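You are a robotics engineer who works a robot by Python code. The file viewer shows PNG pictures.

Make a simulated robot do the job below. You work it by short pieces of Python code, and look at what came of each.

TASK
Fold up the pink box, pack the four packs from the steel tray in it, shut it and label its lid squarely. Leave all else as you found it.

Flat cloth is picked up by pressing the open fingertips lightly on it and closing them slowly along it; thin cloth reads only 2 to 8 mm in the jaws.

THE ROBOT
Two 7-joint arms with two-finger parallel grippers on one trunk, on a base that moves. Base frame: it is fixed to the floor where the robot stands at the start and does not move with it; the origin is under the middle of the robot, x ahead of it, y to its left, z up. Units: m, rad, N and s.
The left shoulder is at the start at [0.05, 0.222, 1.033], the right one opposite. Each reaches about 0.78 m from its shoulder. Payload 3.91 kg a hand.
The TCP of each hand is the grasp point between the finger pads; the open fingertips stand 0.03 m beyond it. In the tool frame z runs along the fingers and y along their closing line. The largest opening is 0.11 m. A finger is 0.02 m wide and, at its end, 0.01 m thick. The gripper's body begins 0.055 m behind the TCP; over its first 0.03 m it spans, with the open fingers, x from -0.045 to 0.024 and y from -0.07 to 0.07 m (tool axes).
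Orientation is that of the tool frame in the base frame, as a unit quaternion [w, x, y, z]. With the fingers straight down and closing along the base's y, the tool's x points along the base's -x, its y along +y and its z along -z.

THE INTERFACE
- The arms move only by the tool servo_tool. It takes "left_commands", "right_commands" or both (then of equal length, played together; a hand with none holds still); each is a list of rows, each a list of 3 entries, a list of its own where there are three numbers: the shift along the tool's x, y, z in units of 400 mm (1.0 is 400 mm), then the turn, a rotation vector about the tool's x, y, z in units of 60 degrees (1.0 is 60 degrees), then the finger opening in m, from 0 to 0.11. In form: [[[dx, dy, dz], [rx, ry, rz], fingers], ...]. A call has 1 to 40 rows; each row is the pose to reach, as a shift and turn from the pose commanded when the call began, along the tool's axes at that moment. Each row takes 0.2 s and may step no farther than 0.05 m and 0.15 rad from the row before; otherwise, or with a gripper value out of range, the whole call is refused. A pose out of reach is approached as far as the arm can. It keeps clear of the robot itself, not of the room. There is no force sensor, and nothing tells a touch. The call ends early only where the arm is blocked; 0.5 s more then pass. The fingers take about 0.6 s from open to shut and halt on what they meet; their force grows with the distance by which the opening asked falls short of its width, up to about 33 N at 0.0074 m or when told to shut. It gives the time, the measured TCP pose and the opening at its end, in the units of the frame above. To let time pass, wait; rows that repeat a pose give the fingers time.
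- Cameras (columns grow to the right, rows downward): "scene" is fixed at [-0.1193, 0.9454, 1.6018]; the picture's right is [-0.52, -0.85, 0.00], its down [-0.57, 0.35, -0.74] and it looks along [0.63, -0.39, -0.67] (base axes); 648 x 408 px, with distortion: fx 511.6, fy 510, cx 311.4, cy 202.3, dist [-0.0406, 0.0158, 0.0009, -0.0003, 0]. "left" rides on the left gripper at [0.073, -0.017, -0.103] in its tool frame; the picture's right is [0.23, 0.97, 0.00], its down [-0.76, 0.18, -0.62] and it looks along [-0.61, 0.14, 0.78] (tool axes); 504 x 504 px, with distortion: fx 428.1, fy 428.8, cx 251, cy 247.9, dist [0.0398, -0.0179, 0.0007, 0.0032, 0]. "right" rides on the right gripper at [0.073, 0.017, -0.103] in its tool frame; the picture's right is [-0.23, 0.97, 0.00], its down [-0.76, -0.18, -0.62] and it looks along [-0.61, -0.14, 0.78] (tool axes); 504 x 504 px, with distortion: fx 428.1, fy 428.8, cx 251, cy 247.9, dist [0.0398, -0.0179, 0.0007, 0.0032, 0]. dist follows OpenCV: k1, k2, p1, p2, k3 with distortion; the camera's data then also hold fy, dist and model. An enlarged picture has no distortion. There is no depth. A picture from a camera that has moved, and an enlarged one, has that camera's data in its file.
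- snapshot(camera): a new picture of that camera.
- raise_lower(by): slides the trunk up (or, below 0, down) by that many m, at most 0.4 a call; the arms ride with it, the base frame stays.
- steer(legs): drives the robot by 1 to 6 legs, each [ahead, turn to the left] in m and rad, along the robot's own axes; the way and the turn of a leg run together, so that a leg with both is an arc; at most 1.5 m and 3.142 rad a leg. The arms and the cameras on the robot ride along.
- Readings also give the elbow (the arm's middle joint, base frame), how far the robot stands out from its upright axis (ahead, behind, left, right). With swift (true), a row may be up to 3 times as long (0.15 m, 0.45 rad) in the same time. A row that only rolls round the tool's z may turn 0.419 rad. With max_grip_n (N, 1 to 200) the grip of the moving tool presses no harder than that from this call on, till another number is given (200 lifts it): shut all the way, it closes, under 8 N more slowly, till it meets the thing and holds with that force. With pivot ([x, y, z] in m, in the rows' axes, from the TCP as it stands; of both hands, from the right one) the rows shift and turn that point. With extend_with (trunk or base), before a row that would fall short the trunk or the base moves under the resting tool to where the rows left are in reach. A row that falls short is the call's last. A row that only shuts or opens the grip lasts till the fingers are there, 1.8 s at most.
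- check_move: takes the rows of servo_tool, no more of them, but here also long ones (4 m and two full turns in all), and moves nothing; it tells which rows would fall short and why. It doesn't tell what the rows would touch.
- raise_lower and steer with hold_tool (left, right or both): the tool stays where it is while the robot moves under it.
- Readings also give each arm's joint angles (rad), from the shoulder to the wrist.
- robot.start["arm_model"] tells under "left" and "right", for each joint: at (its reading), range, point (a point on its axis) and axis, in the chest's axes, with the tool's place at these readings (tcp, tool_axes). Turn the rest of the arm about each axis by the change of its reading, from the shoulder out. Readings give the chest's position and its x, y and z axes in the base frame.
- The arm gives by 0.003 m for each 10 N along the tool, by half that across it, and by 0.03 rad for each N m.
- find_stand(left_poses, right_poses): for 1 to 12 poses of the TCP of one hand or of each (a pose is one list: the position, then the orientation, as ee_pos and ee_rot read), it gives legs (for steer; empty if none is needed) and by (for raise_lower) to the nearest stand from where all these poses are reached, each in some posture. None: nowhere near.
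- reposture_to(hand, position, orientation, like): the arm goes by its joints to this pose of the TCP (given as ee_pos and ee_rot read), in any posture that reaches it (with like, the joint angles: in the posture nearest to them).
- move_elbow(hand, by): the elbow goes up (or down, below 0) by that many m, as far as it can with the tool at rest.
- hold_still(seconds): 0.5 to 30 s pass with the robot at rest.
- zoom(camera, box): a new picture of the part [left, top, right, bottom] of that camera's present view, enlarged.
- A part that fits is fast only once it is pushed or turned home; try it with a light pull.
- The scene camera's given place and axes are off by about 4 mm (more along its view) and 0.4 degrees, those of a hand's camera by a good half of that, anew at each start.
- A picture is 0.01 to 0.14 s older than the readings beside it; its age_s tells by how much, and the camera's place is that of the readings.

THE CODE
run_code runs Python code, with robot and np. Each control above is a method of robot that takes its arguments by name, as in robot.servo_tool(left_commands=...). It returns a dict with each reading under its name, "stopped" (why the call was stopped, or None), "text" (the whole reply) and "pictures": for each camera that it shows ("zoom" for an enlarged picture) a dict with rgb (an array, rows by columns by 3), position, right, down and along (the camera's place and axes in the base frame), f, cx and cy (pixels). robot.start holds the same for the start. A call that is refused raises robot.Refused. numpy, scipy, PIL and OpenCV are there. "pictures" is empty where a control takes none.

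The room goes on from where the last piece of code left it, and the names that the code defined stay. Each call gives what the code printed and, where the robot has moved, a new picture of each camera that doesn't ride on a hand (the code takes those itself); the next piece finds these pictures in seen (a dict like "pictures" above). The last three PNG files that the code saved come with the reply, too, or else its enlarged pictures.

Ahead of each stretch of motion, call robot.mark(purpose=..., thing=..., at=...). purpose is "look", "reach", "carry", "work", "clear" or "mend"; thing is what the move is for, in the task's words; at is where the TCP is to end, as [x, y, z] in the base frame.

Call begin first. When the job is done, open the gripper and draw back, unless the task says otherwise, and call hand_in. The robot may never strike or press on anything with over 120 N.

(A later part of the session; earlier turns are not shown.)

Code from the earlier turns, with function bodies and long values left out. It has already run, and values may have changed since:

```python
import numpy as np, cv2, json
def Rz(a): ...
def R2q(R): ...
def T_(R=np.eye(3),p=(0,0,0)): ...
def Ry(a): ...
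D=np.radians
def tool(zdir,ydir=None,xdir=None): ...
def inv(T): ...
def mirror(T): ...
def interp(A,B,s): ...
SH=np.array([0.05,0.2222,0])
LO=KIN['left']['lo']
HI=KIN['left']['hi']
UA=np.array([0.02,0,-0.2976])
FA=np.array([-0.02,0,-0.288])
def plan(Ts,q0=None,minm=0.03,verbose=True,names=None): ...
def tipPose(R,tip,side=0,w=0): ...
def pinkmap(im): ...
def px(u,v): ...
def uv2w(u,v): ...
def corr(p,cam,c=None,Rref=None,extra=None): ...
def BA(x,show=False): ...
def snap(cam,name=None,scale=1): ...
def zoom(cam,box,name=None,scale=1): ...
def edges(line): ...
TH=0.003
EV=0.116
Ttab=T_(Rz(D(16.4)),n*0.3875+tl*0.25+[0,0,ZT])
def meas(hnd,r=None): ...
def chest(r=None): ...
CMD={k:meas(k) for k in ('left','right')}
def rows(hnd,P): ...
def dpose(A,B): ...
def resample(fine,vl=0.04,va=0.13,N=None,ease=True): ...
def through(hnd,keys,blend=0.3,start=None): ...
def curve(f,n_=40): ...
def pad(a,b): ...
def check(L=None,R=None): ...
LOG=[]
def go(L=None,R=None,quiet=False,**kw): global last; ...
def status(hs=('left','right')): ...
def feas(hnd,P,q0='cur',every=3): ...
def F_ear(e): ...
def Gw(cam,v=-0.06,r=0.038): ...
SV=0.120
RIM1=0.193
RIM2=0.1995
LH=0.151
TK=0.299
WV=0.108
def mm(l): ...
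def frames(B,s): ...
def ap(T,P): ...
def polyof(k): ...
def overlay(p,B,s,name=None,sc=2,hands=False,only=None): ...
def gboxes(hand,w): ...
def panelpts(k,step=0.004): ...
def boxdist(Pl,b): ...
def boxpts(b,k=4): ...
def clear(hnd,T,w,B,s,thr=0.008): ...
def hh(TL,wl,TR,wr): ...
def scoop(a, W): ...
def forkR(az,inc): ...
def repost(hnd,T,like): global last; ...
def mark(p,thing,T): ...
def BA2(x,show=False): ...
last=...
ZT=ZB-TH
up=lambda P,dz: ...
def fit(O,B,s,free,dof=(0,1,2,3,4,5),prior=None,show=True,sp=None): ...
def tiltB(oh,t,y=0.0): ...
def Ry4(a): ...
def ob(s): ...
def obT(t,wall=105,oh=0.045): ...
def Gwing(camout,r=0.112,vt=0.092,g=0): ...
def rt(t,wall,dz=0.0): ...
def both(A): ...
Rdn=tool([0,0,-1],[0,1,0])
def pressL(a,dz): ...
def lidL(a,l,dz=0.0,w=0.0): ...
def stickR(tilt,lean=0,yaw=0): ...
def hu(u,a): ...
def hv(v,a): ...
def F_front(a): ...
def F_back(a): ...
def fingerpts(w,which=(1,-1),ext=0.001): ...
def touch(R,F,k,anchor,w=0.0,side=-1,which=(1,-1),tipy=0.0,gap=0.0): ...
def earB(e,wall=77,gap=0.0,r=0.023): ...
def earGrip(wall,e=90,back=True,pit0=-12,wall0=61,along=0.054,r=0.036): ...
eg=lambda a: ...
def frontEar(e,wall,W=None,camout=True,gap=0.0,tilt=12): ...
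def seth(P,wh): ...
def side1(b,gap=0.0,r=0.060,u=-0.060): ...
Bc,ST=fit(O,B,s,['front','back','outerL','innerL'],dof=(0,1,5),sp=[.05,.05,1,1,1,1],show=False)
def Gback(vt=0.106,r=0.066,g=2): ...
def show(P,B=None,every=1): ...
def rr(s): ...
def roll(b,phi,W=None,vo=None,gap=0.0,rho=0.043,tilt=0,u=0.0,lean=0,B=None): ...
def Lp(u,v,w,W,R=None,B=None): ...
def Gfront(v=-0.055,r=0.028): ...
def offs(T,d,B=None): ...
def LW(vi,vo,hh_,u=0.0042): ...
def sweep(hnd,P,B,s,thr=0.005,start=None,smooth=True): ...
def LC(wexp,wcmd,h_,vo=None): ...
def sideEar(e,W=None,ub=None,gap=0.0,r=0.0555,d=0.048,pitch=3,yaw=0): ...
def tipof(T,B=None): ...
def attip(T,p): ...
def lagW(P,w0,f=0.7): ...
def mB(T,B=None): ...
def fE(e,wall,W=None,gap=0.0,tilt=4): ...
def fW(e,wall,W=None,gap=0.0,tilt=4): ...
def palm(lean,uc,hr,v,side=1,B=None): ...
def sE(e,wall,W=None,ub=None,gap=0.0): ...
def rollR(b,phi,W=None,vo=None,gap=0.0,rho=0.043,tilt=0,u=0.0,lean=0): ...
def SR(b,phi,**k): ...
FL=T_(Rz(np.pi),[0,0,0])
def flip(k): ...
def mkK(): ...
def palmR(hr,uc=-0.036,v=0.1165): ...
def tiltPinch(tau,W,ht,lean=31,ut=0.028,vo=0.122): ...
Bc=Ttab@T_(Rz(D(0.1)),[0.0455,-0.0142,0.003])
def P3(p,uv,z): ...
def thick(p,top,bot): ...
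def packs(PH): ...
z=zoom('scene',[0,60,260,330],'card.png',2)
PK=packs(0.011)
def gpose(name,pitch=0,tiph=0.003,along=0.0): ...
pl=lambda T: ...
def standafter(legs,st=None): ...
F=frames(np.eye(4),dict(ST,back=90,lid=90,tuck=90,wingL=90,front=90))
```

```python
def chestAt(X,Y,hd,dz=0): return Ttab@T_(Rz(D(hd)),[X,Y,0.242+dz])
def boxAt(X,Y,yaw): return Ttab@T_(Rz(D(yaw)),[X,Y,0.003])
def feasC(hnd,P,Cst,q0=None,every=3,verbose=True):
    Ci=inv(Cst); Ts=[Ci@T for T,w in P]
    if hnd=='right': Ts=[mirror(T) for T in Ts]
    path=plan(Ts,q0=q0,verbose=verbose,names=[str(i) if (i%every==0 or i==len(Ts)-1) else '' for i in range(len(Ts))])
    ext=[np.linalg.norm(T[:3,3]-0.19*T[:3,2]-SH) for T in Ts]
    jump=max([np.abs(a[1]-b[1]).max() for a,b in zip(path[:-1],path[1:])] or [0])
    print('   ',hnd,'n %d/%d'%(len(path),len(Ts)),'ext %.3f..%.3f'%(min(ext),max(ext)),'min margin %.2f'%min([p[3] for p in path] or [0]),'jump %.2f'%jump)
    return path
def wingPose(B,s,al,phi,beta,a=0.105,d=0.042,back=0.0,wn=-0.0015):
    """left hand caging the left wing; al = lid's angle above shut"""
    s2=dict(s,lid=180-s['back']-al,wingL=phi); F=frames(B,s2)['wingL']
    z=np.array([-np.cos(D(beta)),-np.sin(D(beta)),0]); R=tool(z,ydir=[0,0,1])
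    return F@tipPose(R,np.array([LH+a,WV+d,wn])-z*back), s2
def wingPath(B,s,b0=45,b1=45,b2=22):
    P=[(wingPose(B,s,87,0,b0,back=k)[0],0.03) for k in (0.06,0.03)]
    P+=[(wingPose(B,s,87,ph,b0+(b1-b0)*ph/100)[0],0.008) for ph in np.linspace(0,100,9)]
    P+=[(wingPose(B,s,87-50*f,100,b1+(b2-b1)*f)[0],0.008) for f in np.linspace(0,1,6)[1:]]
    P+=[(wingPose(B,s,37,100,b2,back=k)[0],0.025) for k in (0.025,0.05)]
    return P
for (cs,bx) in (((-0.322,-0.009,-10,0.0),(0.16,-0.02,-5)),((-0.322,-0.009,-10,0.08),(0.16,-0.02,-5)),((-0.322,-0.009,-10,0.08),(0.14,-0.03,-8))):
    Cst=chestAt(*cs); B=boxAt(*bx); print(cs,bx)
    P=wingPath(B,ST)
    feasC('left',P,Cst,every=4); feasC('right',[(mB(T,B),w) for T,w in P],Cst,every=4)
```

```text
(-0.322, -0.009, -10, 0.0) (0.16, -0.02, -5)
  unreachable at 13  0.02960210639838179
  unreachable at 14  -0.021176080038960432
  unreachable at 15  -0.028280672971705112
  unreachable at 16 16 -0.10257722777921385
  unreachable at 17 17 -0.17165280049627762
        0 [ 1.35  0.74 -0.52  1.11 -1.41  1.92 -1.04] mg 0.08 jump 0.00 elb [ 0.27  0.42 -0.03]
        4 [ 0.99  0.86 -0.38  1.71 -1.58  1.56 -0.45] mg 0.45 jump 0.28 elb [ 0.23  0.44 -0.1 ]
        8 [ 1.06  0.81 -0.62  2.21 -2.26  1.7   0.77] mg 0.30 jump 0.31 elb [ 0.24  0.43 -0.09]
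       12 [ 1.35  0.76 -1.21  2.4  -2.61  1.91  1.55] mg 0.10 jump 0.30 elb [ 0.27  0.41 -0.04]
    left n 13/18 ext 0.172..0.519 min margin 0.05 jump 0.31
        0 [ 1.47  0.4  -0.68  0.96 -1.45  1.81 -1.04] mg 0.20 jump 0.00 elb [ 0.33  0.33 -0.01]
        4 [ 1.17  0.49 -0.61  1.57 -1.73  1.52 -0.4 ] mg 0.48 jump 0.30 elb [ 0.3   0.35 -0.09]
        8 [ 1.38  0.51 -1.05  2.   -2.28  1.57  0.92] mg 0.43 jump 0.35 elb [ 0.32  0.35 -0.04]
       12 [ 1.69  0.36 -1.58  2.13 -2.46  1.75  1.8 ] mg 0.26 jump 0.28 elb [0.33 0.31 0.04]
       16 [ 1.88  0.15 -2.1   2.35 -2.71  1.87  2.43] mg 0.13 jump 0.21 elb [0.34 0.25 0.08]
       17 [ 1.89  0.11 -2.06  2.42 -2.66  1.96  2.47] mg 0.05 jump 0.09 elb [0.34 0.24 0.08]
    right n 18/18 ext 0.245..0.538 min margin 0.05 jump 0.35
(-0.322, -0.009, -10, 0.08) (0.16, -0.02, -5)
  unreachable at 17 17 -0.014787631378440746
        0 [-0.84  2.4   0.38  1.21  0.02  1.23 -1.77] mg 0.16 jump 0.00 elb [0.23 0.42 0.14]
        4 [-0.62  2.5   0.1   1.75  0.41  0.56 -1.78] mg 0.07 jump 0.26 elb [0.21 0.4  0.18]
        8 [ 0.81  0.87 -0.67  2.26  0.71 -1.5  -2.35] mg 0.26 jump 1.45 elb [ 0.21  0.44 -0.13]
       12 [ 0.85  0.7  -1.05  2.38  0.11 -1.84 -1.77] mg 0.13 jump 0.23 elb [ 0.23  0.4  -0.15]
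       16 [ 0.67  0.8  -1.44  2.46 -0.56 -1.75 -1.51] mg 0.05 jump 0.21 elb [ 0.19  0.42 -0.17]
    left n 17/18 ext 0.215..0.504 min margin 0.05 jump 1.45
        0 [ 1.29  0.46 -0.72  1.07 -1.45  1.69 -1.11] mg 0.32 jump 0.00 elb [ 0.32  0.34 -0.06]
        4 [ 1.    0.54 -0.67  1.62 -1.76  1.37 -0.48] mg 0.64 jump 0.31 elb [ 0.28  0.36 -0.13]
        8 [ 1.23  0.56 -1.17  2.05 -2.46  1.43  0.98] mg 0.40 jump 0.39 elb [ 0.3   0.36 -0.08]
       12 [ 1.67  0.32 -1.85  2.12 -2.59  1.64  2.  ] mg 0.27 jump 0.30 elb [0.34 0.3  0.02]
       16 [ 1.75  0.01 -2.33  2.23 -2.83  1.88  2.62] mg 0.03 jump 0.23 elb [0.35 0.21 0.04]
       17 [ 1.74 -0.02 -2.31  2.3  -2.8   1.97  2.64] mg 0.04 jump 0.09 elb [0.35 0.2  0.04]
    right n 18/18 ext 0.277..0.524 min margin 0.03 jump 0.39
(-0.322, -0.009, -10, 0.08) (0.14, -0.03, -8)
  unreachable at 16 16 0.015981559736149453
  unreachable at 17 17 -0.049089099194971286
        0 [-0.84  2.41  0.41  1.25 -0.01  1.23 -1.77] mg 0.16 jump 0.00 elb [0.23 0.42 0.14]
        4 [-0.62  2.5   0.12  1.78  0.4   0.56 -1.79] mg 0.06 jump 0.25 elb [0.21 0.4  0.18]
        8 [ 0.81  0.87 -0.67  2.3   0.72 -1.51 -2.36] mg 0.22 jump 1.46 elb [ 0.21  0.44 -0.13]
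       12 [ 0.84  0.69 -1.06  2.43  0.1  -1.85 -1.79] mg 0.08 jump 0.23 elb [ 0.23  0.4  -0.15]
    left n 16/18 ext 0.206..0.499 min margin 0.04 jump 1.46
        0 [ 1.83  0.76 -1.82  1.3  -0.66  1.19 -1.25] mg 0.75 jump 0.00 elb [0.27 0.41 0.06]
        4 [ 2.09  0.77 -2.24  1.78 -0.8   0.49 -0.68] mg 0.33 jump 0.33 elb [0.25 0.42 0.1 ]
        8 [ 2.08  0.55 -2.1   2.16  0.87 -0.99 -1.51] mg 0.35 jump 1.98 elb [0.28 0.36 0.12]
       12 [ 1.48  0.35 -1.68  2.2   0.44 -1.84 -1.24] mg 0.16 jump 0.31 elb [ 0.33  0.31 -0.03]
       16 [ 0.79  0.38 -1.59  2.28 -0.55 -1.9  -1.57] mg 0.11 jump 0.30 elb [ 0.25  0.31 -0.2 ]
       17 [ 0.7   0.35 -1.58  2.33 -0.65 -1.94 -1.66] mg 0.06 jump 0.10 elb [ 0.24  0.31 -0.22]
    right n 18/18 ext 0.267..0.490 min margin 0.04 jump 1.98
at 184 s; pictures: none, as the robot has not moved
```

```python
for (cs,bx,bs) in (((-0.322,-0.009,-10,0.08),(0.16,-0.02,-5),(35,25,-3)),((-0.322,-0.009,-10,0.0),(0.16,-0.02,-5),(40,30,-3)),((-0.322,-0.009,-10,0.05),(0.18,-0.03,-8),(40,30,-3))):
    Cst=chestAt(*cs); B=boxAt(*bx); print(cs,bx,bs)
    P=wingPath(B,ST,*bs)
    for fl in (0,1):
        Pf=[(T@FL if fl else T,w) for T,w in P]
        feasC('left',Pf,Cst,every=4); feasC('right',[(mB(T,B),w) for T,w in Pf],Cst,every=4)
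```

```text
(-0.322, -0.009, -10, 0.08) (0.16, -0.02, -5) (35, 25, -3)
  unreachable at 16 16 -0.0025460337565541558
  unreachable at 17 17 -0.07892010518096049
        0 [ 1.21  0.75 -0.55  1.26 -1.55  1.87 -1.04] mg 0.14 jump 0.00 elb [ 0.27  0.42 -0.06]
        4 [ 0.92  0.8  -0.47  1.71 -1.76  1.62 -0.46] mg 0.38 jump 0.29 elb [ 0.23  0.43 -0.11]
        8 [ 1.06  0.78 -0.77  2.04 -2.15  1.74  0.75] mg 0.27 jump 0.31 elb [ 0.25  0.42 -0.1 ]
       12 [ 1.14  0.76 -1.05  2.22 -2.36  1.82  1.43] mg 0.19 jump 0.27 elb [ 0.26  0.41 -0.09]
    left n 16/18 ext 0.198..0.496 min margin 0.05 jump 0.31
        0 [ 1.34  0.38 -0.7   1.09 -1.64  1.79 -1.03] mg 0.21 jump 0.00 elb [ 0.33  0.32 -0.05]
        4 [ 1.1   0.43 -0.69  1.54 -1.89  1.6  -0.41] mg 0.40 jump 0.31 elb [ 0.3   0.33 -0.11]
        8 [ 1.2   0.36 -0.96  1.81 -2.27  1.74  0.76] mg 0.27 jump 0.31 elb [ 0.32  0.31 -0.09]
       12 [ 1.29  0.34 -1.24  1.96 -2.4   1.79  1.46] mg 0.21 jump 0.25 elb [ 0.33  0.3  -0.07]
       16 [ 1.27  0.45 -1.54  2.27 -2.72  1.73  1.76] mg 0.14 jump 0.15 elb [ 0.32  0.33 -0.08]
       17 [ 1.31  0.43 -1.53  2.34 -2.67  1.81  1.81] mg 0.18 jump 0.08 elb [ 0.32  0.33 -0.07]
    right n 18/18 ext 0.266..0.521 min margin 0.10 jump 0.31
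  unreachable at 16 16 -0.0025460337565541558
  unreachable at 17 17 -0.07892010518096049
        0 [ 1.21  0.75 -0.55  1.26  1.59 -1.87 -1.04] mg 0.14 jump 0.00 elb [ 0.27  0.42 -0.06]
        4 [ 0.92  0.8  -0.47  1.71  1.39 -1.62 -0.46] mg 0.38 jump 0.29 elb [ 0.23  0.43 -0.11]
        8 [ 1.06  0.78 -0.77  2.04  0.99 -1.74  0.75] mg 0.27 jump 0.31 elb [ 0.25  0.42 -0.1 ]
       12 [ 1.07  0.72 -0.97  2.22  0.74 -1.86  1.38] mg 0.14 jump 0.27 elb [ 0.26  0.41 -0.1 ]
    left n 16/18 ext 0.198..0.496 min margin 0.08 jump 0.31
        0 [ 1.34  0.38 -0.7   1.09  1.51 -1.79 -1.03] mg 0.21 jump 0.00 elb [ 0.33  0.32 -0.05]
        4 [ 1.1   0.43 -0.69  1.54  1.25 -1.6  -0.41] mg 0.40 jump 0.31 elb [ 0.3   0.33 -0.11]
        8 [ 1.2   0.36 -0.96  1.81  0.88 -1.74  0.76] mg 0.27 jump 0.31 elb [ 0.32  0.31 -0.09]
       12 [ 1.18  0.3  -1.13  1.96  0.65 -1.87  1.37] mg 0.14 jump 0.25 elb [ 0.32  0.29 -0.1 ]
       16 [ 1.14  0.44 -1.42  2.27  0.34 -1.78  1.64] mg 0.23 jump 0.14 elb [ 0.3   0.33 -0.11]
       17 [ 1.17  0.42 -1.41  2.34  0.39 -1.86  1.68] mg 0.14 jump 0.08 elb [ 0.31  0.33 -0.11]
    right n 18/18 ext 0.266..0.521 min margin 0.11 jump 0.31
(-0.322, -0.009, -10, 0.0) (0.16, -0.02, -5) (40, 30, -3)
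  unreachable at 16 16 -0.028085629376858545
  unreachable at 17 17 -0.0828501846709524
        0 [ 1.44  0.76 -0.67  1.12 -1.39  1.9  -1.02] mg 0.11 jump 0.00 elb [ 0.27  0.42 -0.01]
        4 [ 1.21  0.93 -0.68  1.67 -1.51  1.54 -0.41] mg 0.47 jump 0.29 elb [ 0.23  0.45 -0.05]
        8 [ 1.4   0.86 -0.94  2.03 -1.96  1.69  0.82] mg 0.32 jump 0.32 elb [ 0.26  0.44 -0.02]
       12 [ 1.44  0.76 -1.1   2.21 -2.15  1.88  1.48] mg 0.13 jump 0.27 elb [ 0.28  0.41 -0.02]
    left n 16/18 ext 0.196..0.518 min margin 0.03 jump 0.32
        0 [ 1.54  0.4  -0.81  0.95 -1.42  1.8  -1.03] mg 0.21 jump 0.00 elb [0.33 0.33 0.01]
        4 [ 1.3   0.49 -0.75  1.51 -1.7   1.57 -0.36] mg 0.44 jump 0.31 elb [ 0.31  0.35 -0.06]
        8 [ 1.41  0.39 -0.98  1.82 -2.13  1.75  0.82] mg 0.26 jump 0.31 elb [ 0.33  0.32 -0.03]
       12 [ 1.47  0.32 -1.17  1.95 -2.26  1.88  1.46] mg 0.12 jump 0.27 elb [ 0.34  0.3  -0.02]
       16 [ 1.51  0.43 -1.43  2.29 -2.42  1.79  1.77] mg 0.22 jump 0.11 elb [ 0.33  0.33 -0.01]
       17 [ 1.56  0.42 -1.41  2.34 -2.35  1.85  1.82] mg 0.16 jump 0.08 elb [ 0.33  0.33 -0.  ]
    right n 18/18 ext 0.265..0.539 min margin 0.11 jump 0.31
  unreachable at 16 16 -0.028085629376858545
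  unreachable at 17 17 -0.0828501846709524
        0 [ 1.44  0.76 -0.67  1.12  1.76 -1.9  -1.02] mg 0.11 jump 0.00 elb [ 0.27  0.42 -0.01]
        4 [ 1.21  0.93 -0.68  1.67  1.63 -1.54 -0.41] mg 0.47 jump 0.29 elb [ 0.23  0.45 -0.05]
        8 [ 1.4   0.86 -0.94  2.03  1.18 -1.69  0.82] mg 0.32 jump 0.32 elb [ 0.26  0.44 -0.02]
       12 [ 1.44  0.76 -1.1   2.21  0.99 -1.88  1.48] mg 0.13 jump 0.27 elb [ 0.28  0.41 -0.02]
    left n 16/18 ext 0.196..0.518 min margin 0.03 jump 0.32
        0 [ 1.54  0.4  -0.81  0.95  1.72 -1.8  -1.03] mg 0.21 jump 0.00 elb [0.33 0.33 0.01]
        4 [ 1.3   0.49 -0.75  1.51  1.45 -1.57 -0.36] mg 0.44 jump 0.31 elb [ 0.31  0.35 -0.06]
        8 [ 1.41  0.39 -0.98  1.82  1.01 -1.75  0.82] mg 0.26 jump 0.31 elb [ 0.33  0.32 -0.03]
       12 [ 1.47  0.32 -1.17  1.95  0.88 -1.88  1.46] mg 0.12 jump 0.27 elb [ 0.34  0.3  -0.02]
       16 [ 1.51  0.43 -1.43  2.29  0.72 -1.79  1.77] mg 0.22 jump 0.11 elb [ 0.33  0.33 -0.01]
       17 [ 1.56  0.42 -1.41  2.34  0.8  -1.85  1.82] mg 0.16 jump 0.08 elb [ 0.33  0.33 -0.  ]
    right n 18/18 ext 0.265..0.539 min margin 0.11 jump 0.31
(-0.322, -0.009, -10, 0.05) (0.18, -0.03, -8) (40, 30, -3)
  unreachable at 17 17 -0.011714025818695628
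        0 [ 1.37  0.65 -0.62  0.96 -1.52  1.89 -1.2 ] mg 0.12 jump 0.00 elb [ 0.29  0.39 -0.03]
        4 [ 1.03  0.74 -0.48  1.55 -1.71  1.61 -0.56] mg 0.39 jump 0.30 elb [ 0.25  0.42 -0.1 ]
        8 [ 1.09  0.72 -0.71  1.97 -2.19  1.71  0.64] mg 0.30 jump 0.31 elb [ 0.26  0.41 -0.09]
       12 [ 1.09  0.66 -0.9   2.15 -2.43  1.87  1.25] mg 0.14 jump 0.27 elb [ 0.27  0.39 -0.1 ]
       16 [ 0.95  0.84 -1.05  2.45 -2.69  1.71  1.45] mg 0.06 jump 0.12 elb [ 0.23  0.43 -0.11]
    left n 17/18 ext 0.216..0.538 min margin 0.06 jump 0.31
        0 [ 1.38  0.4  -0.66  1.01 -1.59  1.79 -1.04] mg 0.22 jump 0.00 elb [ 0.33  0.33 -0.04]
        4 [ 1.12  0.44 -0.62  1.53 -1.87  1.58 -0.41] mg 0.42 jump 0.31 elb [ 0.3   0.34 -0.11]
        8 [ 1.2   0.35 -0.88  1.82 -2.34  1.77  0.76] mg 0.24 jump 0.31 elb [ 0.32  0.31 -0.09]
       12 [ 1.29  0.31 -1.16  1.93 -2.46  1.87  1.43] mg 0.14 jump 0.24 elb [ 0.33  0.29 -0.07]
       16 [ 1.29  0.43 -1.43  2.23 -2.65  1.79  1.72] mg 0.21 jump 0.11 elb [ 0.32  0.33 -0.07]
       17 [ 1.34  0.41 -1.42  2.29 -2.59  1.87  1.76] mg 0.14 jump 0.07 elb [ 0.32  0.32 -0.06]
    right n 18/18 ext 0.278..0.532 min margin 0.06 jump 0.31
  unreachable at 17 17 -0.011714025818695628
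        0 [ 1.37  0.65 -0.62  0.96  1.62 -1.89 -1.2 ] mg 0.12 jump 0.00 elb [ 0.29  0.39 -0.03]
        4 [ 1.03  0.74 -0.48  1.55  1.43 -1.61 -0.56] mg 0.39 jump 0.30 elb [ 0.25  0.42 -0.1 ]
        8 [ 1.09  0.72 -0.71  1.97  0.95 -1.71  0.64] mg 0.30 jump 0.31 elb [ 0.26  0.41 -0.09]
       12 [ 1.09  0.66 -0.9   2.15  0.71 -1.87  1.25] mg 0.14 jump 0.27 elb [ 0.27  0.39 -0.1 ]
       16 [ 0.87  0.81 -0.97  2.45  0.42 -1.74  1.39] mg 0.06 jump 0.12 elb [ 0.22  0.43 -0.13]
    left n 17/18 ext 0.216..0.538 min margin 0.06 jump 0.31
        0 [ 1.38  0.4  -0.66  1.01  1.55 -1.79 -1.04] mg 0.22 jump 0.00 elb [ 0.33  0.33 -0.04]
        4 [ 1.12  0.44 -0.62  1.53  1.27 -1.58 -0.41] mg 0.42 jump 0.31 elb [ 0.3   0.34 -0.11]
        8 [ 1.2   0.35 -0.88  1.82  0.8  -1.77  0.76] mg 0.24 jump 0.31 elb [ 0.32  0.31 -0.09]
       12 [ 1.29  0.31 -1.16  1.93  0.69 -1.87  1.43] mg 0.14 jump 0.24 elb [ 0.33  0.29 -0.07]
       16 [ 1.29  0.43 -1.43  2.23  0.49 -1.79  1.72] mg 0.21 jump 0.11 elb [ 0.32  0.33 -0.07]
       17 [ 1.34  0.41 -1.42  2.29  0.55 -1.87  1.76] mg 0.14 jump 0.07 elb [ 0.32  0.32 -0.06]
    right n 18/18 ext 0.278..0.532 min margin 0.06 jump 0.31
at 184 s; pictures: none, as the robot has not moved
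```

```python
def wingPath2(B,s,hnd,b0,b1,b2,a=0.110,d=0.046,al1=38,back=0.028):
    S=[(87,0,b0,k,0.03) for k in (0.05,0.025)]
    S+=[(87,ph,b0+(b1-b0)*ph/100,0,0.006) for ph in np.linspace(0,100,9)]
    S+=[(87-(87-al1)*f,100,b1+(b2-b1)*f,0,0.006) for f in np.linspace(0,1,6)[1:]]
    S+=[(al1,100,b2,back,0.022)]
    P=[];worst={}
    for al,ph,be,k,w in S:
        T,s2=wingPose(B,s,al,ph,be,a,d,k)
        T=T@FL if hnd=='left' else mB(T,B)
        s2['wingR']=s2['wingL']
        for e in clear(hnd,T,w,B,s2,0.012):
            kk,dd=e.rsplit(' ',1)
            if 'wing' in kk and ('tip' in kk or 'fing' in kk): continue
            if kk not in worst or float(dd)<worst[kk][0]: worst[kk]=(float(dd),len(P))
        P.append((T,w))
    print(hnd,worst); return P
for cs,bx in (((-0.325,-0.009,-10,0.0),(0.19,-0.04,-8)),):
    Cst=chestAt(*cs); B=boxAt(*bx)
    PL=wingPath2(B,ST,'left',42,30,4); feasC('left',PL,Cst,every=4)
    PR=wingPath2(B,ST,'right',42,30,4); feasC('right',PR,Cst,every=4)
    print('hands apart',hh(PL[-2][0],0.006,PR[-2][0],0.006))
    for n,pit in (('WAFERS',8),('SPRINKLES',0),('SPOONS',0),('FUDGE',0)):
        print(n); feasC('left',[(gpose(n,pit),0.07)],Cst,q0=np.array([1.4,0.5,-1.2,1.2,1.5,-1.5,0.]))
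    for v in (-0.044,0.044):
        feasC('left',[(tipPose(B[:3,:3]@Rdn,ap(B,[0.008,v,z])[0]),0.06) for z in (0.11,0.003)],Cst,q0=np.array([1.4,0.5,-1.2,1.2,1.5,-1.5,0.]))
    print('behind'); feasC('left',[(tipPose(B[:3,:3]@stickR(0,8),ap(B,[0.09,0.02,0.05])[0]),0.06)],Cst,q0=np.array([1.4,0.5,-1.2,1.2,1.5,-1.5,0.]))
    print('tuck'); feasC('right',[(mB(tipPose(B[:3,:3]@stickR(0,30),ap(B,[u,0,z])[0]),B)@FL,0.06) for u,z in ((-0.08,0.2),(-0.09,0.12),(-0.08,0.08))],Cst,q0=np.array(last['right_joint angles']),every=1)
    print('label')
    for yaw in (-11,10,25):
      for sx in (1,-1):
        R=Ttab[:3,:3]@Rz(D(yaw))@tool([1,0,0],xdir=[0,-sx,0])
        Rb=B[:3,:3]@Rz(D(yaw+11))@Ry(D(8))@tool([1,0,0],xdir=[0,-sx,0])
        print(yaw,'cam right' if sx>0 else 'cam left'); feasC('right',[(tipPose(R,ap(Ttab,[0.355,-0.258,0.072])[0]),0.02),(tipPose(Rb,ap(B,[-0.04,-0.02,0.09])[0]),0.02)],Cst,every=1)
```

```text
left {'motor/tuck': (2.0, 15)}
        0 [ 1.56  0.58 -0.72  0.75  1.66 -1.91 -1.24] mg 0.10 jump 0.00 elb [0.31 0.37 0.01]
        4 [ 1.24  0.75 -0.63  1.45  1.54 -1.6  -0.54] mg 0.40 jump 0.32 elb [ 0.27  0.42 -0.06]
        8 [ 1.32  0.71 -0.82  1.87  1.07 -1.73  0.66] mg 0.28 jump 0.31 elb [ 0.28  0.41 -0.05]
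       12 [ 1.3   0.64 -0.96  2.09  0.82 -1.89  1.29] mg 0.11 jump 0.26 elb [ 0.29  0.39 -0.05]
       16 [ 1.09  0.77 -1.06  2.47  0.45 -1.83  1.47] mg 0.04 jump 0.15 elb [ 0.25  0.42 -0.1 ]
    left n 17/17 ext 0.230..0.560 min margin 0.04 jump 0.32
right {}
        0 [ 1.55  0.35 -0.72  0.77 -1.53  1.81 -1.12] mg 0.19 jump 0.00 elb [0.33 0.31 0.01]
        4 [ 1.27  0.45 -0.64  1.42 -1.78  1.61 -0.42] mg 0.39 jump 0.33 elb [ 0.32  0.34 -0.07]
        8 [ 1.38  0.38 -0.92  1.73 -2.19  1.76  0.76] mg 0.25 jump 0.31 elb [ 0.33  0.32 -0.04]
       12 [ 1.46  0.33 -1.18  1.9  -2.33  1.86  1.44] mg 0.14 jump 0.26 elb [ 0.34  0.3  -0.02]
       16 [ 1.46  0.43 -1.45  2.27 -2.59  1.83  1.77] mg 0.17 jump 0.14 elb [ 0.33  0.33 -0.03]
    right n 17/17 ext 0.285..0.557 min margin 0.10 jump 0.33
hands apart 0.06697697140634705
WAFERS
        0 [ 1.34  1.   -1.21  1.    1.38 -1.5  -0.01] mg 0.51 jump 0.00 elb [ 0.22  0.46 -0.03]
    left n 1/1 ext 0.533..0.533 min margin 0.51 jump 0.00
SPRINKLES
        0 [ 1.46  0.89 -1.32  0.44  1.39 -1.58 -1.54] mg 0.40 jump 0.00 elb [ 0.25  0.44 -0.02]
    left n 1/1 ext 0.580..0.580 min margin 0.40 jump 0.00
SPOONS
        0 [ 1.21  1.42 -1.21  1.46  1.52 -1.57 -0.11] mg 0.44 jump 0.00 elb [ 0.11  0.51 -0.02]
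    left n 1/1 ext 0.463..0.463 min margin 0.44 jump 0.00
FUDGE
        0 [ 1.34  1.46 -1.36  1.15  1.56 -1.54 -0.43] mg 0.47 jump 0.00 elb [ 0.1   0.52 -0.01]
    left n 1/1 ext 0.513..0.513 min margin 0.47 jump 0.00
        0 [ 1.6   0.1  -1.27  1.08  1.45 -1.85  1.  ] mg 0.16 jump 0.00 elb [0.35 0.23 0.01]
        1 [ 1.4   0.13 -1.33  1.13  1.33 -1.69  1.01] mg 0.32 jump 0.20 elb [ 0.34  0.24 -0.05]
    left n 2/2 ext 0.516..0.523 min margin 0.16 jump 0.20
        0 [ 1.6   0.37 -1.3   1.29  1.52 -1.85  0.95] mg 0.16 jump 0.00 elb [0.33 0.31 0.01]
        1 [ 1.44  0.4  -1.41  1.34  1.42 -1.65  0.96] mg 0.36 jump 0.20 elb [ 0.33  0.32 -0.03]
    left n 2/2 ext 0.484..0.492 min margin 0.16 jump 0.20
behind
        0 [ 1.5   0.18 -1.3   0.94  1.26 -1.64  0.75] mg 0.37 jump 0.00 elb [ 0.35  0.26 -0.02]
    left n 1/1 ext 0.541..0.541 min margin 0.37 jump 0.00
tuck
        0 [ 1.82  0.08 -1.31  1.71 -1.82  1.82  1.53] mg 0.19 jump 0.00 elb [0.34 0.23 0.08]
        1 [ 1.7   0.1  -1.45  1.84 -1.93  1.72  1.65] mg 0.28 jump 0.14 elb [0.35 0.23 0.04]
        2 [ 1.66  0.11 -1.55  1.83 -1.99  1.63  1.67] mg 0.37 jump 0.10 elb [0.35 0.24 0.03]
    right n 3/3 ext 0.386..0.416 min margin 0.19 jump 0.14
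label
-11 cam right
        0 [ 1.65  0.28 -2.33  1.34 -0.14 -1.09  0.8 ] mg 0.23 jump 0.00 elb [0.34 0.29 0.01]
        1 [ 1.67  0.01 -2.07  2.02  0.2  -1.86  0.57] mg 0.15 jump 0.77 elb [0.35 0.21 0.02]
    right n 2/2 ext 0.346..0.485 min margin 0.15 jump 0.77
-11 cam left
        0 [ 1.65  0.28 -2.33  1.34 -0.14 -1.09 -2.34] mg 0.23 jump 0.00 elb [0.34 0.29 0.01]
        1 [ 1.67  0.01 -2.07  2.02  0.2  -1.86 -2.57] mg 0.15 jump 0.77 elb [0.35 0.21 0.02]
    right n 2/2 ext 0.346..0.485 min margin 0.15 jump 0.77
10 cam right
        0 [ 0.75  0.42 -0.73  1.32 -0.16 -0.21 -0.66] mg 0.82 jump 0.00 elb [ 0.25  0.33 -0.19]
        1 [ 0.43  0.26 -0.96  2.18 -0.4  -1.07 -0.78] mg 0.33 jump 0.86 elb [ 0.18  0.28 -0.26]
    right n 2/2 ext 0.307..0.487 min margin 0.33 jump 0.86
10 cam left
        0 [ 0.75  0.42 -0.73  1.32 -0.16 -0.21  2.48] mg 0.52 jump 0.00 elb [ 0.25  0.33 -0.19]
        1 [ 0.43  0.26 -0.96  2.18 -0.4  -1.07  2.37] mg 0.33 jump 0.86 elb [ 0.18  0.28 -0.26]
    right n 2/2 ext 0.307..0.487 min margin 0.33 jump 0.86
25 cam right
        0 [ 0.96  0.57 -1.05  1.15 -0.08  0.16 -0.45] mg 0.97 jump 0.00 elb [ 0.27  0.37 -0.14]
        1 [ 0.79  0.59 -1.21  2.19 -0.16 -0.83 -0.48] mg 0.33 jump 1.03 elb [ 0.24  0.37 -0.18]
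    right n 2/2 ext 0.305..0.513 min margin 0.33 jump 1.03
25 cam left
        0 [ 0.96  0.57 -1.05  1.15 -0.08  0.16  2.7 ] mg 0.31 jump 0.00 elb [ 0.27  0.37 -0.14]
        1 [ 0.79  0.59 -1.21  2.19 -0.16 -0.83  2.66] mg 0.33 jump 1.03 elb [ 0.24  0.37 -0.18]
    right n 2/2 ext 0.305..0.513 min margin 0.31 jump 1.03
at 184 s; pictures: none, as the robot has not moved
```

```python
print('now',standafter([]))
for X in (0.27,0.29,0.31):
    Ls=[pl(tipPose(Ttab[:3,:3]@Rdn,ap(Ttab,[X,0.2,0.01])[0]))]; Rs=[pl(tipPose(Ttab[:3,:3]@Rdn,ap(Ttab,[X,-0.24,0.01])[0]))]
    r=robot.find_stand(left_poses=Ls,right_poses=Rs); print(X,r['text'].replace('\n',' '),standafter(r['legs']) if r.get('legs') is not None else None)
LEG=[0.070,D(-12.5)]; print('after',standafter([LEG]))
def baseT(st): return T_(Rz(st[2]),[st[0],st[1],0])
def legT(a,t): return T_(Rz(t),[a/t*np.sin(t),a/t*(1-np.cos(t)),0])
Tb0=baseT(last['robot x, y, heading']); RIDE=Tb0@legT(*LEG)@inv(Tb0)
Bs=Bc@T_(Rz(D(2.0)),[0.085,0.022,0])     # after the arm's push
Bt=inv(Ttab)@RIDE@Bs; print('box ends',Bt[:3,3].round(3),np.degrees(np.arctan2(Bt[1,0],Bt[0,0])))
Cst=RIDE@chest(); B=RIDE@Bs
PL=wingPath2(B,ST,'left',42,30,5); feasC('left',PL,Cst,every=8)
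PR=wingPath2(B,ST,'right',42,30,4); feasC('right',PR,Cst,every=8)
for n,pit in (('WAFERS',5),('SPRINKLES',0)):
    print(n); feasC('left',[(gpose(n,pit),0.07)],Cst,q0=np.array([1.4,0.5,-1.2,1.2,1.5,-1.5,0.]))
for v in (-0.044,0.044):
    feasC('left',[(tipPose(B[:3,:3]@Rdn,ap(B,[0.008,v,z])[0]),0.06) for z in (0.11,0.003)],Cst,q0=np.array([1.4,0.5,-1.2,1.2,1.5,-1.5,0.]))
feasC('left',[(tipPose(B[:3,:3]@stickR(0,10),ap(B,[0.09,0.02,0.05])[0]),0.06)],Cst,q0=np.array([1.4,0.5,-1.2,1.2,1.5,-1.5,0.]))
show([(meas('left'),0),(CMD['left'],0),(CMD['right'],0)])
```

```text
now (array([-0.39 , -0.002]), np.float64(1.1))
0.27 legs: [[0.075, 0.0]] by: 0.0 (array([-0.315, -0.   ]), np.float64(1.1))
0.29 legs: None by: None None
0.31 legs: None by: None None
after (array([-0.321, -0.008]), np.float64(-11.4))
box ends [ 0.19  -0.111  0.003] -10.400000000000007
left {'motor/tuck': (3.0, 15)}
        0 [ 1.56  0.46 -0.72  0.74  1.63 -1.85 -1.18] mg 0.16 jump 0.00 elb [0.32 0.34 0.01]
        8 [ 1.39  0.55 -0.92  1.78  1.02 -1.72  0.73] mg 0.29 jump 0.33 elb [ 0.31  0.36 -0.04]
       16 [ 1.33  0.6  -1.34  2.35  0.47 -1.84  1.66] mg 0.16 jump 0.24 elb [ 0.3   0.37 -0.06]
    left n 17/17 ext 0.262..0.560 min margin 0.09 jump 0.33
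right {}
        0 [ 1.6   0.42 -0.75  0.62 -1.52  1.86 -1.26] mg 0.14 jump 0.00 elb [0.33 0.33 0.02]
        8 [ 1.34  0.52 -0.85  1.77 -2.15  1.74  0.66] mg 0.27 jump 0.35 elb [ 0.31  0.36 -0.05]
       16 [ 1.27  0.62 -1.26  2.35 -2.66  1.81  1.57] mg 0.16 jump 0.24 elb [ 0.29  0.38 -0.07]
    right n 17/17 ext 0.262..0.570 min margin 0.08 jump 0.35
WAFERS
        0 [ 1.36  1.   -1.24  0.97  1.39 -1.54 -0.02] mg 0.47 jump 0.00 elb [ 0.22  0.46 -0.03]
    left n 1/1 ext 0.537..0.537 min margin 0.47 jump 0.00
SPRINKLES
        0 [ 1.44  0.96 -1.3   0.54  1.39 -1.59 -1.5 ] mg 0.42 jump 0.00 elb [ 0.24  0.46 -0.02]
    left n 1/1 ext 0.575..0.575 min margin 0.42 jump 0.00
  unreachable at 0 0 0.2777680196106416
  unreachable at 1 1 0.3076031874208383
Traceback (most recent call last):
  File "code147", line 17, in <module>
    feasC('left',[(tipPose(B[:3,:3]@Rdn,ap(B,[0.008,v,z])[0]),0.06) for z in (0.11,0.003)],Cst,q0=np.array([1.4,0.5,-1.2,1.2,1.5,-1.5,0.]))
    ~~~~~^^^^^^^^^^^^^^^^^^^^^^^^^^^^^^^^^^^^^^^^^^^^^^^^^^^^^^^^^^^^^^^^^^^^^^^^^^^^^^^^^^^^^^^^^^^^^^^^^^^^^^^^^^^^^^^^^^^^^^^^^^^^^^^^^^
  File "code144", line 6, in feasC
    path=plan(Ts,q0=q0,verbose=verbose,names=[str(i) if (i%every==0 or i==len(Ts)-1) else '' for i in range(len(Ts))])
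  File "code15", line 38, in plan
    k=cost.argmin(); path=[]
      ^^^^^^^^^^^
AttributeError: 'NoneType' object has no attribute 'argmin'
at 184 s; pictures: scene
```

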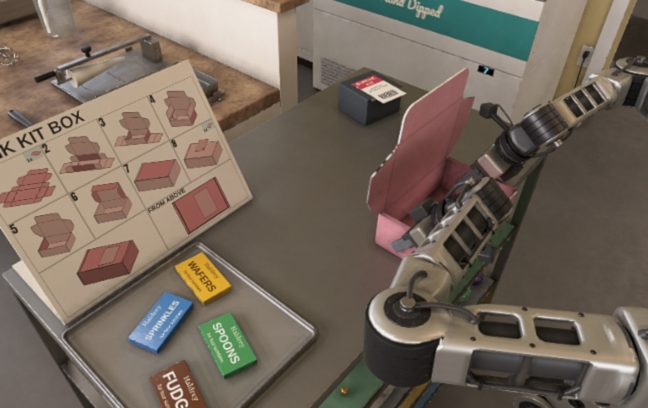

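```python
Bs=Bc@T_(Rz(D(2.0)),[0.078,0.038,0])
Bt=inv(Ttab)@RIDE@Bs; print('box ends',Bt[:3,3].round(3),np.degrees(np.arctan2(Bt[1,0],Bt[0,0])))
show([(meas('left'),0),(CMD['left'],0),(CMD['right'],0)])
TL0=offs(meas('left'),[0,0,0.001]); TL1=Bs@inv(Bc)@TL0
TRw=mB(wingPose(Bs,ST,87,0,42,0.110,0.046,0.065)[0],Bs)
TR1=offs(CMD['right'],[-0.012,0,0.062])
TR2=offs(interp(TR1,TRw,0.45),[-0.03,-0.03,0.0])
PRr=resample(through('right',[(TR1,0.028),(TR2,0.03),(TRw,0.03)],0.35),vl=0.04,va=0.135)
n=len(PRr); print(n)
fr=np.clip((np.arange(1,n+1)-4)/7,0,1); fr=fr*fr*(3-2*fr)
PLl=[((interp(CMD['left'],TL0,min(1,(i+1)/3)) if i<4 else interp(TL0,TL1,f)),0.0) for i,f in enumerate(fr)]
show(PRr)
for i,((T,w),f) in enumerate(zip(PRr,fr)):
    print(i,round(f,2),clear('right',T,w,interp(Bc,Bs,f),ST,0.02),'hands %.3f'%hh(PLl[i][0],0.009,T,w))
check(PLl,PRr); _=feas('right',PRr); _=feas('left',PLl,every=6)
```

```text
box ends [ 0.186 -0.094  0.003] -10.400000000000007
0 [ 30. 115.  26.] z [ 0.59 -0.   -0.81] x [-0.81  0.   -0.59] w 0.000
1 [ 32. 115.  21.] z [ 0.59 -0.   -0.81] x [-0.81  0.   -0.59] w 0.000
2 [  28. -115.   34.] z [ 0.52  0.   -0.86] x [0.86 0.   0.52] w 0.000
15
0 [  24. -115.   52.] z [ 0.52  0.   -0.86] x [0.86 0.   0.52] w 0.028
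1 [  20. -117.   89.] z [ 0.52  0.02 -0.86] x [0.85 0.03 0.52] w 0.028
2 [  25. -125.  108.] z [ 0.52  0.09 -0.85] x [0.84 0.13 0.53] w 0.028
3 [  31. -133.  119.] z [ 0.52  0.16 -0.84] x [0.81 0.23 0.55] w 0.029
4 [  38. -141.  130.] z [ 0.51  0.24 -0.83] x [0.76 0.32 0.56] w 0.029
5 [  44. -148.  141.] z [ 0.49  0.31 -0.82] x [0.71 0.41 0.57] w 0.029
6 [  53. -154.  151.] z [ 0.45  0.37 -0.81] x [0.64 0.49 0.59] w 0.030
7 [  64. -157.  162.] z [ 0.42  0.44 -0.8 ] x [0.57 0.56 0.6 ] w 0.030
8 [  76. -158.  173.] z [ 0.37  0.49 -0.79] x [0.49 0.62 0.62] w 0.030
9 [  90. -158.  183.] z [ 0.32  0.54 -0.78] x [0.4  0.67 0.63] w 0.030
10 [ 105. -157.  194.] z [ 0.26  0.59 -0.77] x [0.3  0.71 0.64] w 0.030
11 [ 119. -157.  204.] z [ 0.19  0.62 -0.76] x [0.2  0.73 0.65] w 0.030
12 [ 133. -157.  215.] z [ 0.12  0.65 -0.75] x [0.1  0.75 0.66] w 0.030
13 [ 147. -157.  226.] z [ 0.05  0.66 -0.75] x [-0.01  0.75  0.67] w 0.030
14 [ 155. -157.  231.] z [ 0.02  0.67 -0.74] x [-0.06  0.74  0.67] w 0.030
0 0.0 ['tip+1/ebR 12', 'fing+1/ebR 17', 'tip-1/ebR 13', 'fing-1/ebR 18', 'tip+1/efR 18', 'fing+1/efR 18', 'tip-1/efR 20', 'fing-1/efR 19', 'tip+1/outerR 8', 'fing+1/outerR 8', 'tip-1/outerR 17', 'fing-1/outerR 17', 'tip+1/rimR 8', 'fing+1/rimR 8', 'tip-1/rimR 10', 'fing-1/rimR 10', 'tip+1/innerR 15', 'fing+1/innerR 15', 'tip-1/innerR 10', 'fing-1/innerR 10'] hands 0.106
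1 0.0 ['tip+1/outerR 15', 'tip-1/outerR 19', 'tip+1/rimR 15', 'tip-1/rimR 14', 'tip-1/innerR 14'] hands 0.111
2 0.0 [] hands 0.129
3 0.0 [] hands 0.146
4 0.06 [] hands 0.165
5 0.2 [] hands 0.187
6 0.39 [] hands 0.201
7 0.61 [] hands 0.214
8 0.8 [] hands 0.225
9 0.94 [] hands 0.233
10 1.0 [] hands 0.240
11 1.0 [] hands 0.247
12 1.0 [] hands 0.255
13 1.0 [] hands 0.264
14 1.0 [] hands 0.269
every row is in reach
        0 [ 1.52  0.77 -1.52  2.17 -2.12  1.53  1.42] mg 0.34 jump 0.00 elb [ 0.28  0.41 -0.01]
        3 [ 1.47  0.91 -1.22  2.17 -1.93  1.49  0.95] mg 0.35 jump 0.20 elb [ 0.25  0.45 -0.01]
        6 [ 1.31  0.98 -0.93  2.   -1.71  1.41  0.32] mg 0.51 jump 0.21 elb [ 0.23  0.46 -0.03]
        9 [ 1.3   0.85 -0.79  1.65 -1.51  1.5  -0.28] mg 0.50 jump 0.21 elb [ 0.25  0.44 -0.04]
       12 [ 1.46  0.61 -0.76  1.12 -1.44  1.73 -0.85] mg 0.28 jump 0.21 elb [ 0.3   0.38 -0.01]
       14 [ 1.62  0.44 -0.8   0.69 -1.44  1.85 -1.21] mg 0.16 jump 0.26 elb [0.32 0.34 0.03]
        0 [ 1.54  0.63 -1.67  2.12  0.85 -1.45  1.55] mg 0.39 jump 0.00 elb [ 0.3   0.38 -0.01]
        6 [ 1.56  0.65 -1.68  2.04  0.88 -1.38  1.47] mg 0.48 jump 0.05 elb [ 0.3   0.39 -0.  ]
       12 [ 1.58  0.66 -1.7   1.88  0.92 -1.28  1.36] mg 0.64 jump 0.05 elb [ 0.3   0.39 -0.  ]
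       14 [ 1.58  0.66 -1.7   1.88  0.92 -1.28  1.36] mg 0.64 jump 0.00 elb [ 0.3   0.39 -0.  ]
at 184 s; pictures: scene
```

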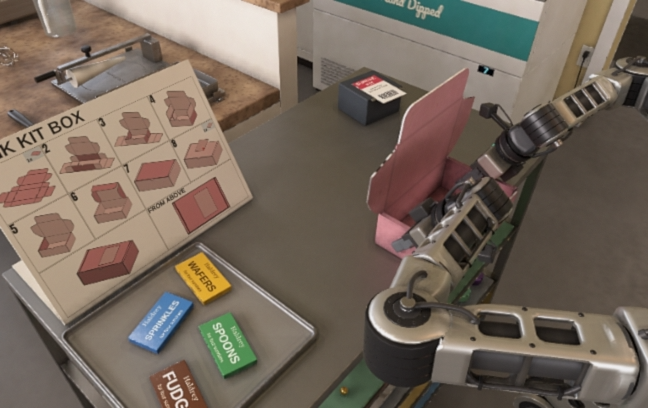

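```python
mark('carry','pink box',TL1)
go(PLl,PRr)
Bc=Bs.copy()
p=snap('scene'); overlay(p,Bc,ST,'s.png',2,hands=True)
pr=snap('right'); overlay(pr,Bc,ST,'r.png',2,hands=True); print(last['text'])
```

```text
left t=187.6 err mm (table axes) [ 0.3  1.4 -1.7] rot deg [-0.   0.2 -0.3] w 0.0089 q [ 1.52  0.67 -1.63  1.88  0.9  -1.31  1.32] chest z 1.1403
right t=187.6 err mm (table axes) [-1.4 -1.5  1.9] rot deg [ 0.1 -0.1  0.2] w 0.03 q [ 1.72  0.51 -1.14  0.7  -1.15  1.75 -1.23] chest z 1.1403
time: 187.6
left_ee_pos: [0.3885, 0.5205, 0.9504]
left_ee_rot: [0.304, -0.148, 0.94, 0.049]
left_grip_width: 0.0089
left_joint angles: [1.525, 0.668, -1.632, 1.876, 0.904, -1.307, 1.321]
left_elbow: [0.0886, 0.6993, 1.1287]
right_ee_pos: [0.5465, 0.2201, 1.1558]
right_ee_rot: [-0.277, 0.536, 0.764, 0.23]
right_grip_width: 0.03
right_joint angles: [1.716, 0.508, -1.141, 0.698, -1.152, 1.751, -1.234]
right_elbow: [0.3329, -0.0029, 1.1889]
left joints allow a turn about the tool's z of: [4.712, -2.967]
right joints allow a turn about the tool's z of: [4.363, -1.745]
trunk travel left (down, up): [-0.384, 0.099]
robot x, y, heading: [-0.0723, 0.2368, 0.306]
stands out: [0.642, 0.293, 0.45, 0.418]
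chest position: [-0.0741, 0.2355, 1.1403]
chest axes: [[0.9529, 0.3032, 0.0], [-0.3032, 0.9529, 0.0], [0.0, 0.0, 1.0]]
at 188 s; pictures: scene, s.png, r.png
```

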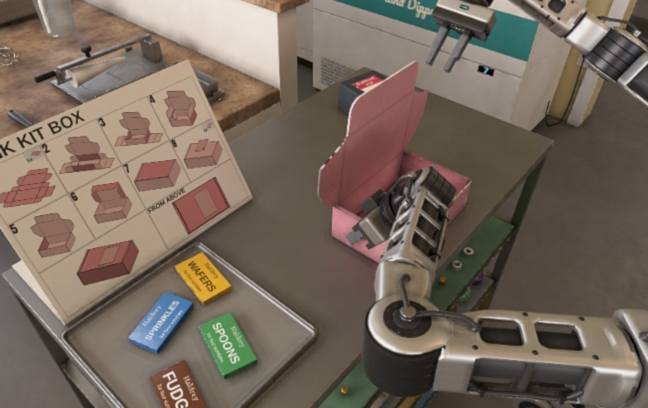

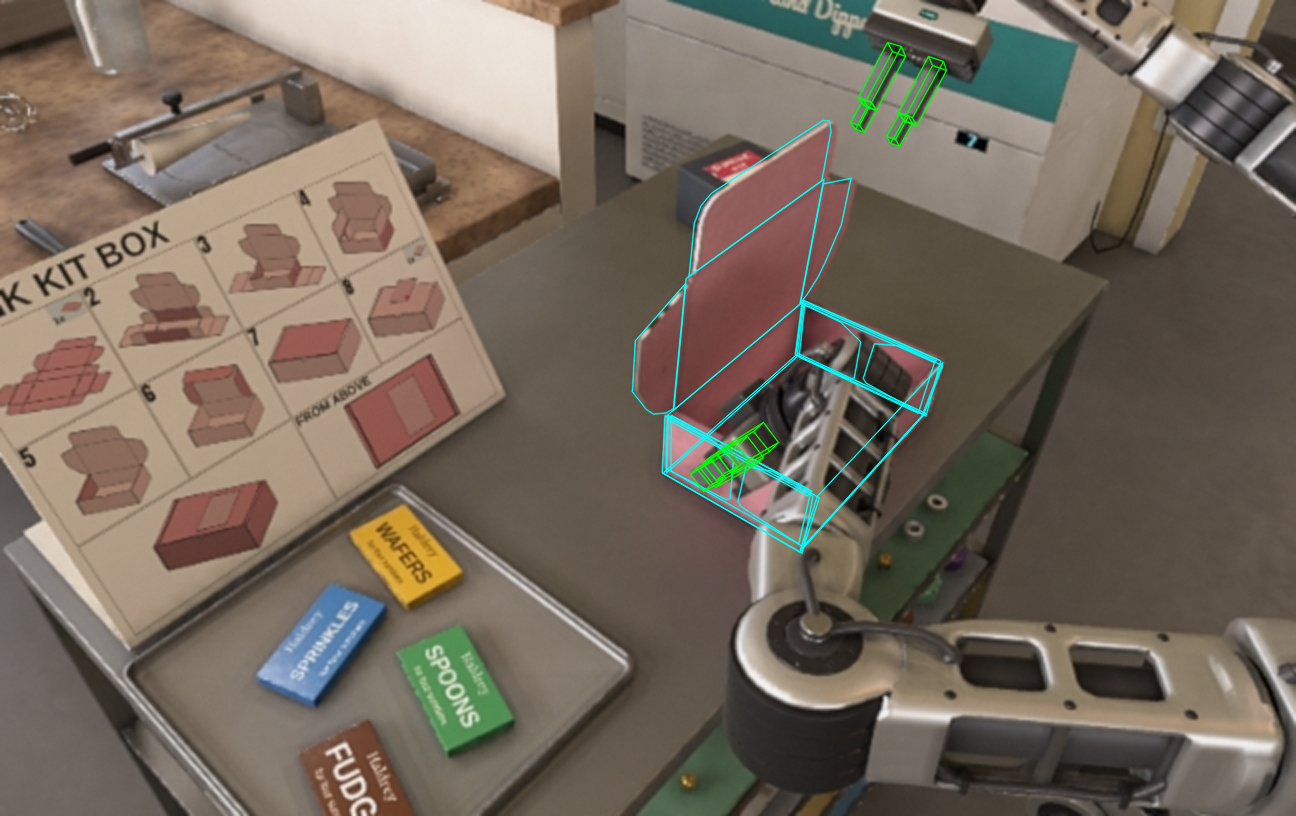

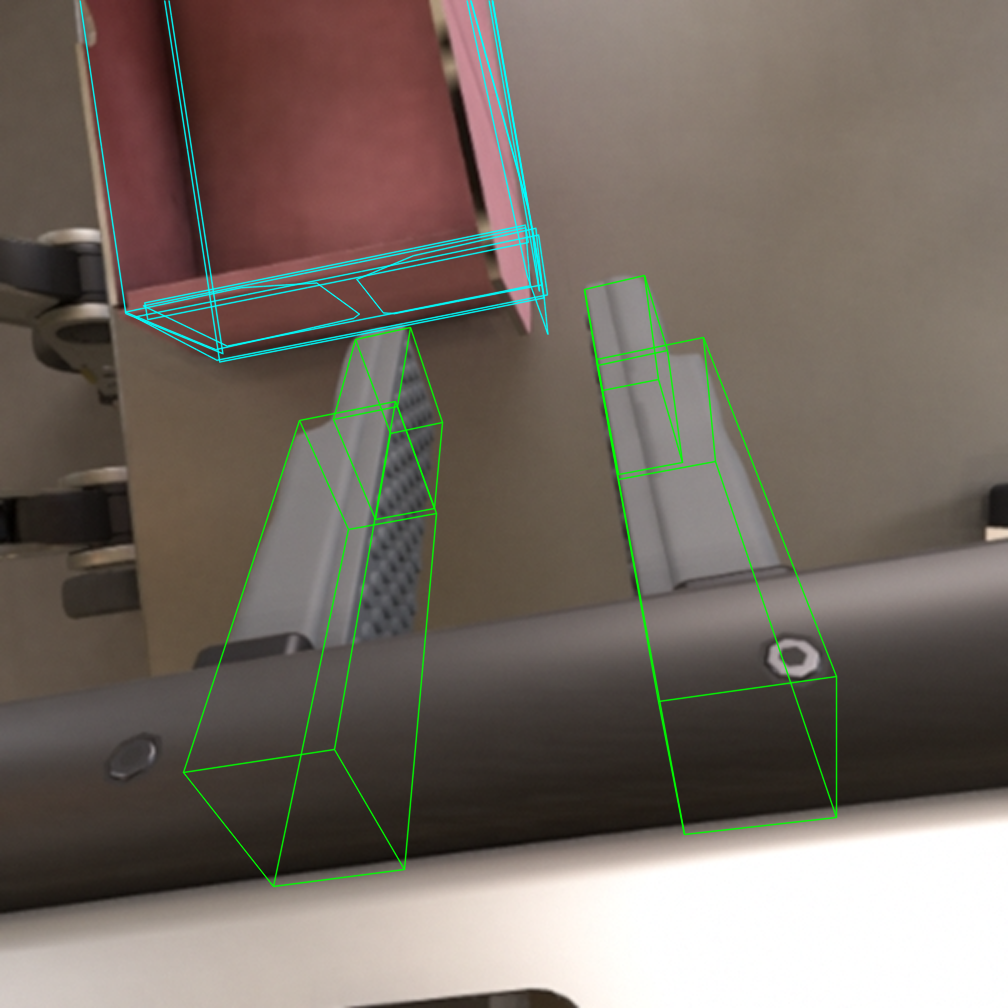

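```python
mark('carry','pink box',RIDE@CMD['left'])
st0=list(last['robot x, y, heading']); C0=chest(); M0={k:meas(k) for k in ('left','right')}
r=robot.steer(legs=[[float(LEG[0]),float(LEG[1])]]); last=r; LOG.append(r); print(r['text'])
DB=baseT(r['robot x, y, heading'])@inv(baseT(st0))
for k in ('left','right'): CMD[k]=DB@CMD[k]
status(); print(standafter([]))
Bc=DB@Bc
p=snap('scene'); overlay(p,Bc,ST,'s.png',2,hands=True)
pr=snap('right'); overlay(pr,Bc,ST,'r.png',2,hands=False)
```

```text
time: 189.1
left_ee_pos: [0.5082, 0.4251, 0.951]
left_ee_rot: [0.307, -0.043, 0.951, 0.015]
left_grip_width: 0.0089
left_joint angles: [1.525, 0.668, -1.632, 1.876, 0.904, -1.307, 1.321]
left_elbow: [0.256, 0.6616, 1.1263]
right_ee_pos: [0.5963, 0.0983, 1.1552]
right_ee_rot: [-0.25, 0.618, 0.699, 0.259]
right_grip_width: 0.03
right_joint angles: [1.716, 0.508, -1.141, 0.696, -1.154, 1.751, -1.234]
right_elbow: [0.3366, -0.0749, 1.19]
trunk travel left (down, up): [-0.382, 0.101]
robot x, y, heading: [-0.0044, 0.2481, 0.085]
stands out: [0.642, 0.293, 0.45, 0.418]
chest position: [-0.0055, 0.2498, 1.1395]
chest axes: [[0.9963, 0.0857, -0.0002], [-0.0857, 0.9963, 0.0001], [0.0002, -0.0001, 1.0]]
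left t=189.1 err mm (table axes) [ 1.7  2.2 -1.1] rot deg [ 0.   0.3 -0.4] w 0.0089 q [ 1.52  0.67 -1.63  1.88  0.9  -1.31  1.32] chest z 1.1395
right t=189.1 err mm (table axes) [-0.5  0.7  1.3] rot deg [ 0.1 -0.1  0. ] w 0.03 q [ 1.72  0.51 -1.14  0.7  -1.15  1.75 -1.23] chest z 1.1395
(array([-0.322, -0.01 ]), np.float64(-11.5))
at 189 s; pictures: scene, s.png, r.png
```

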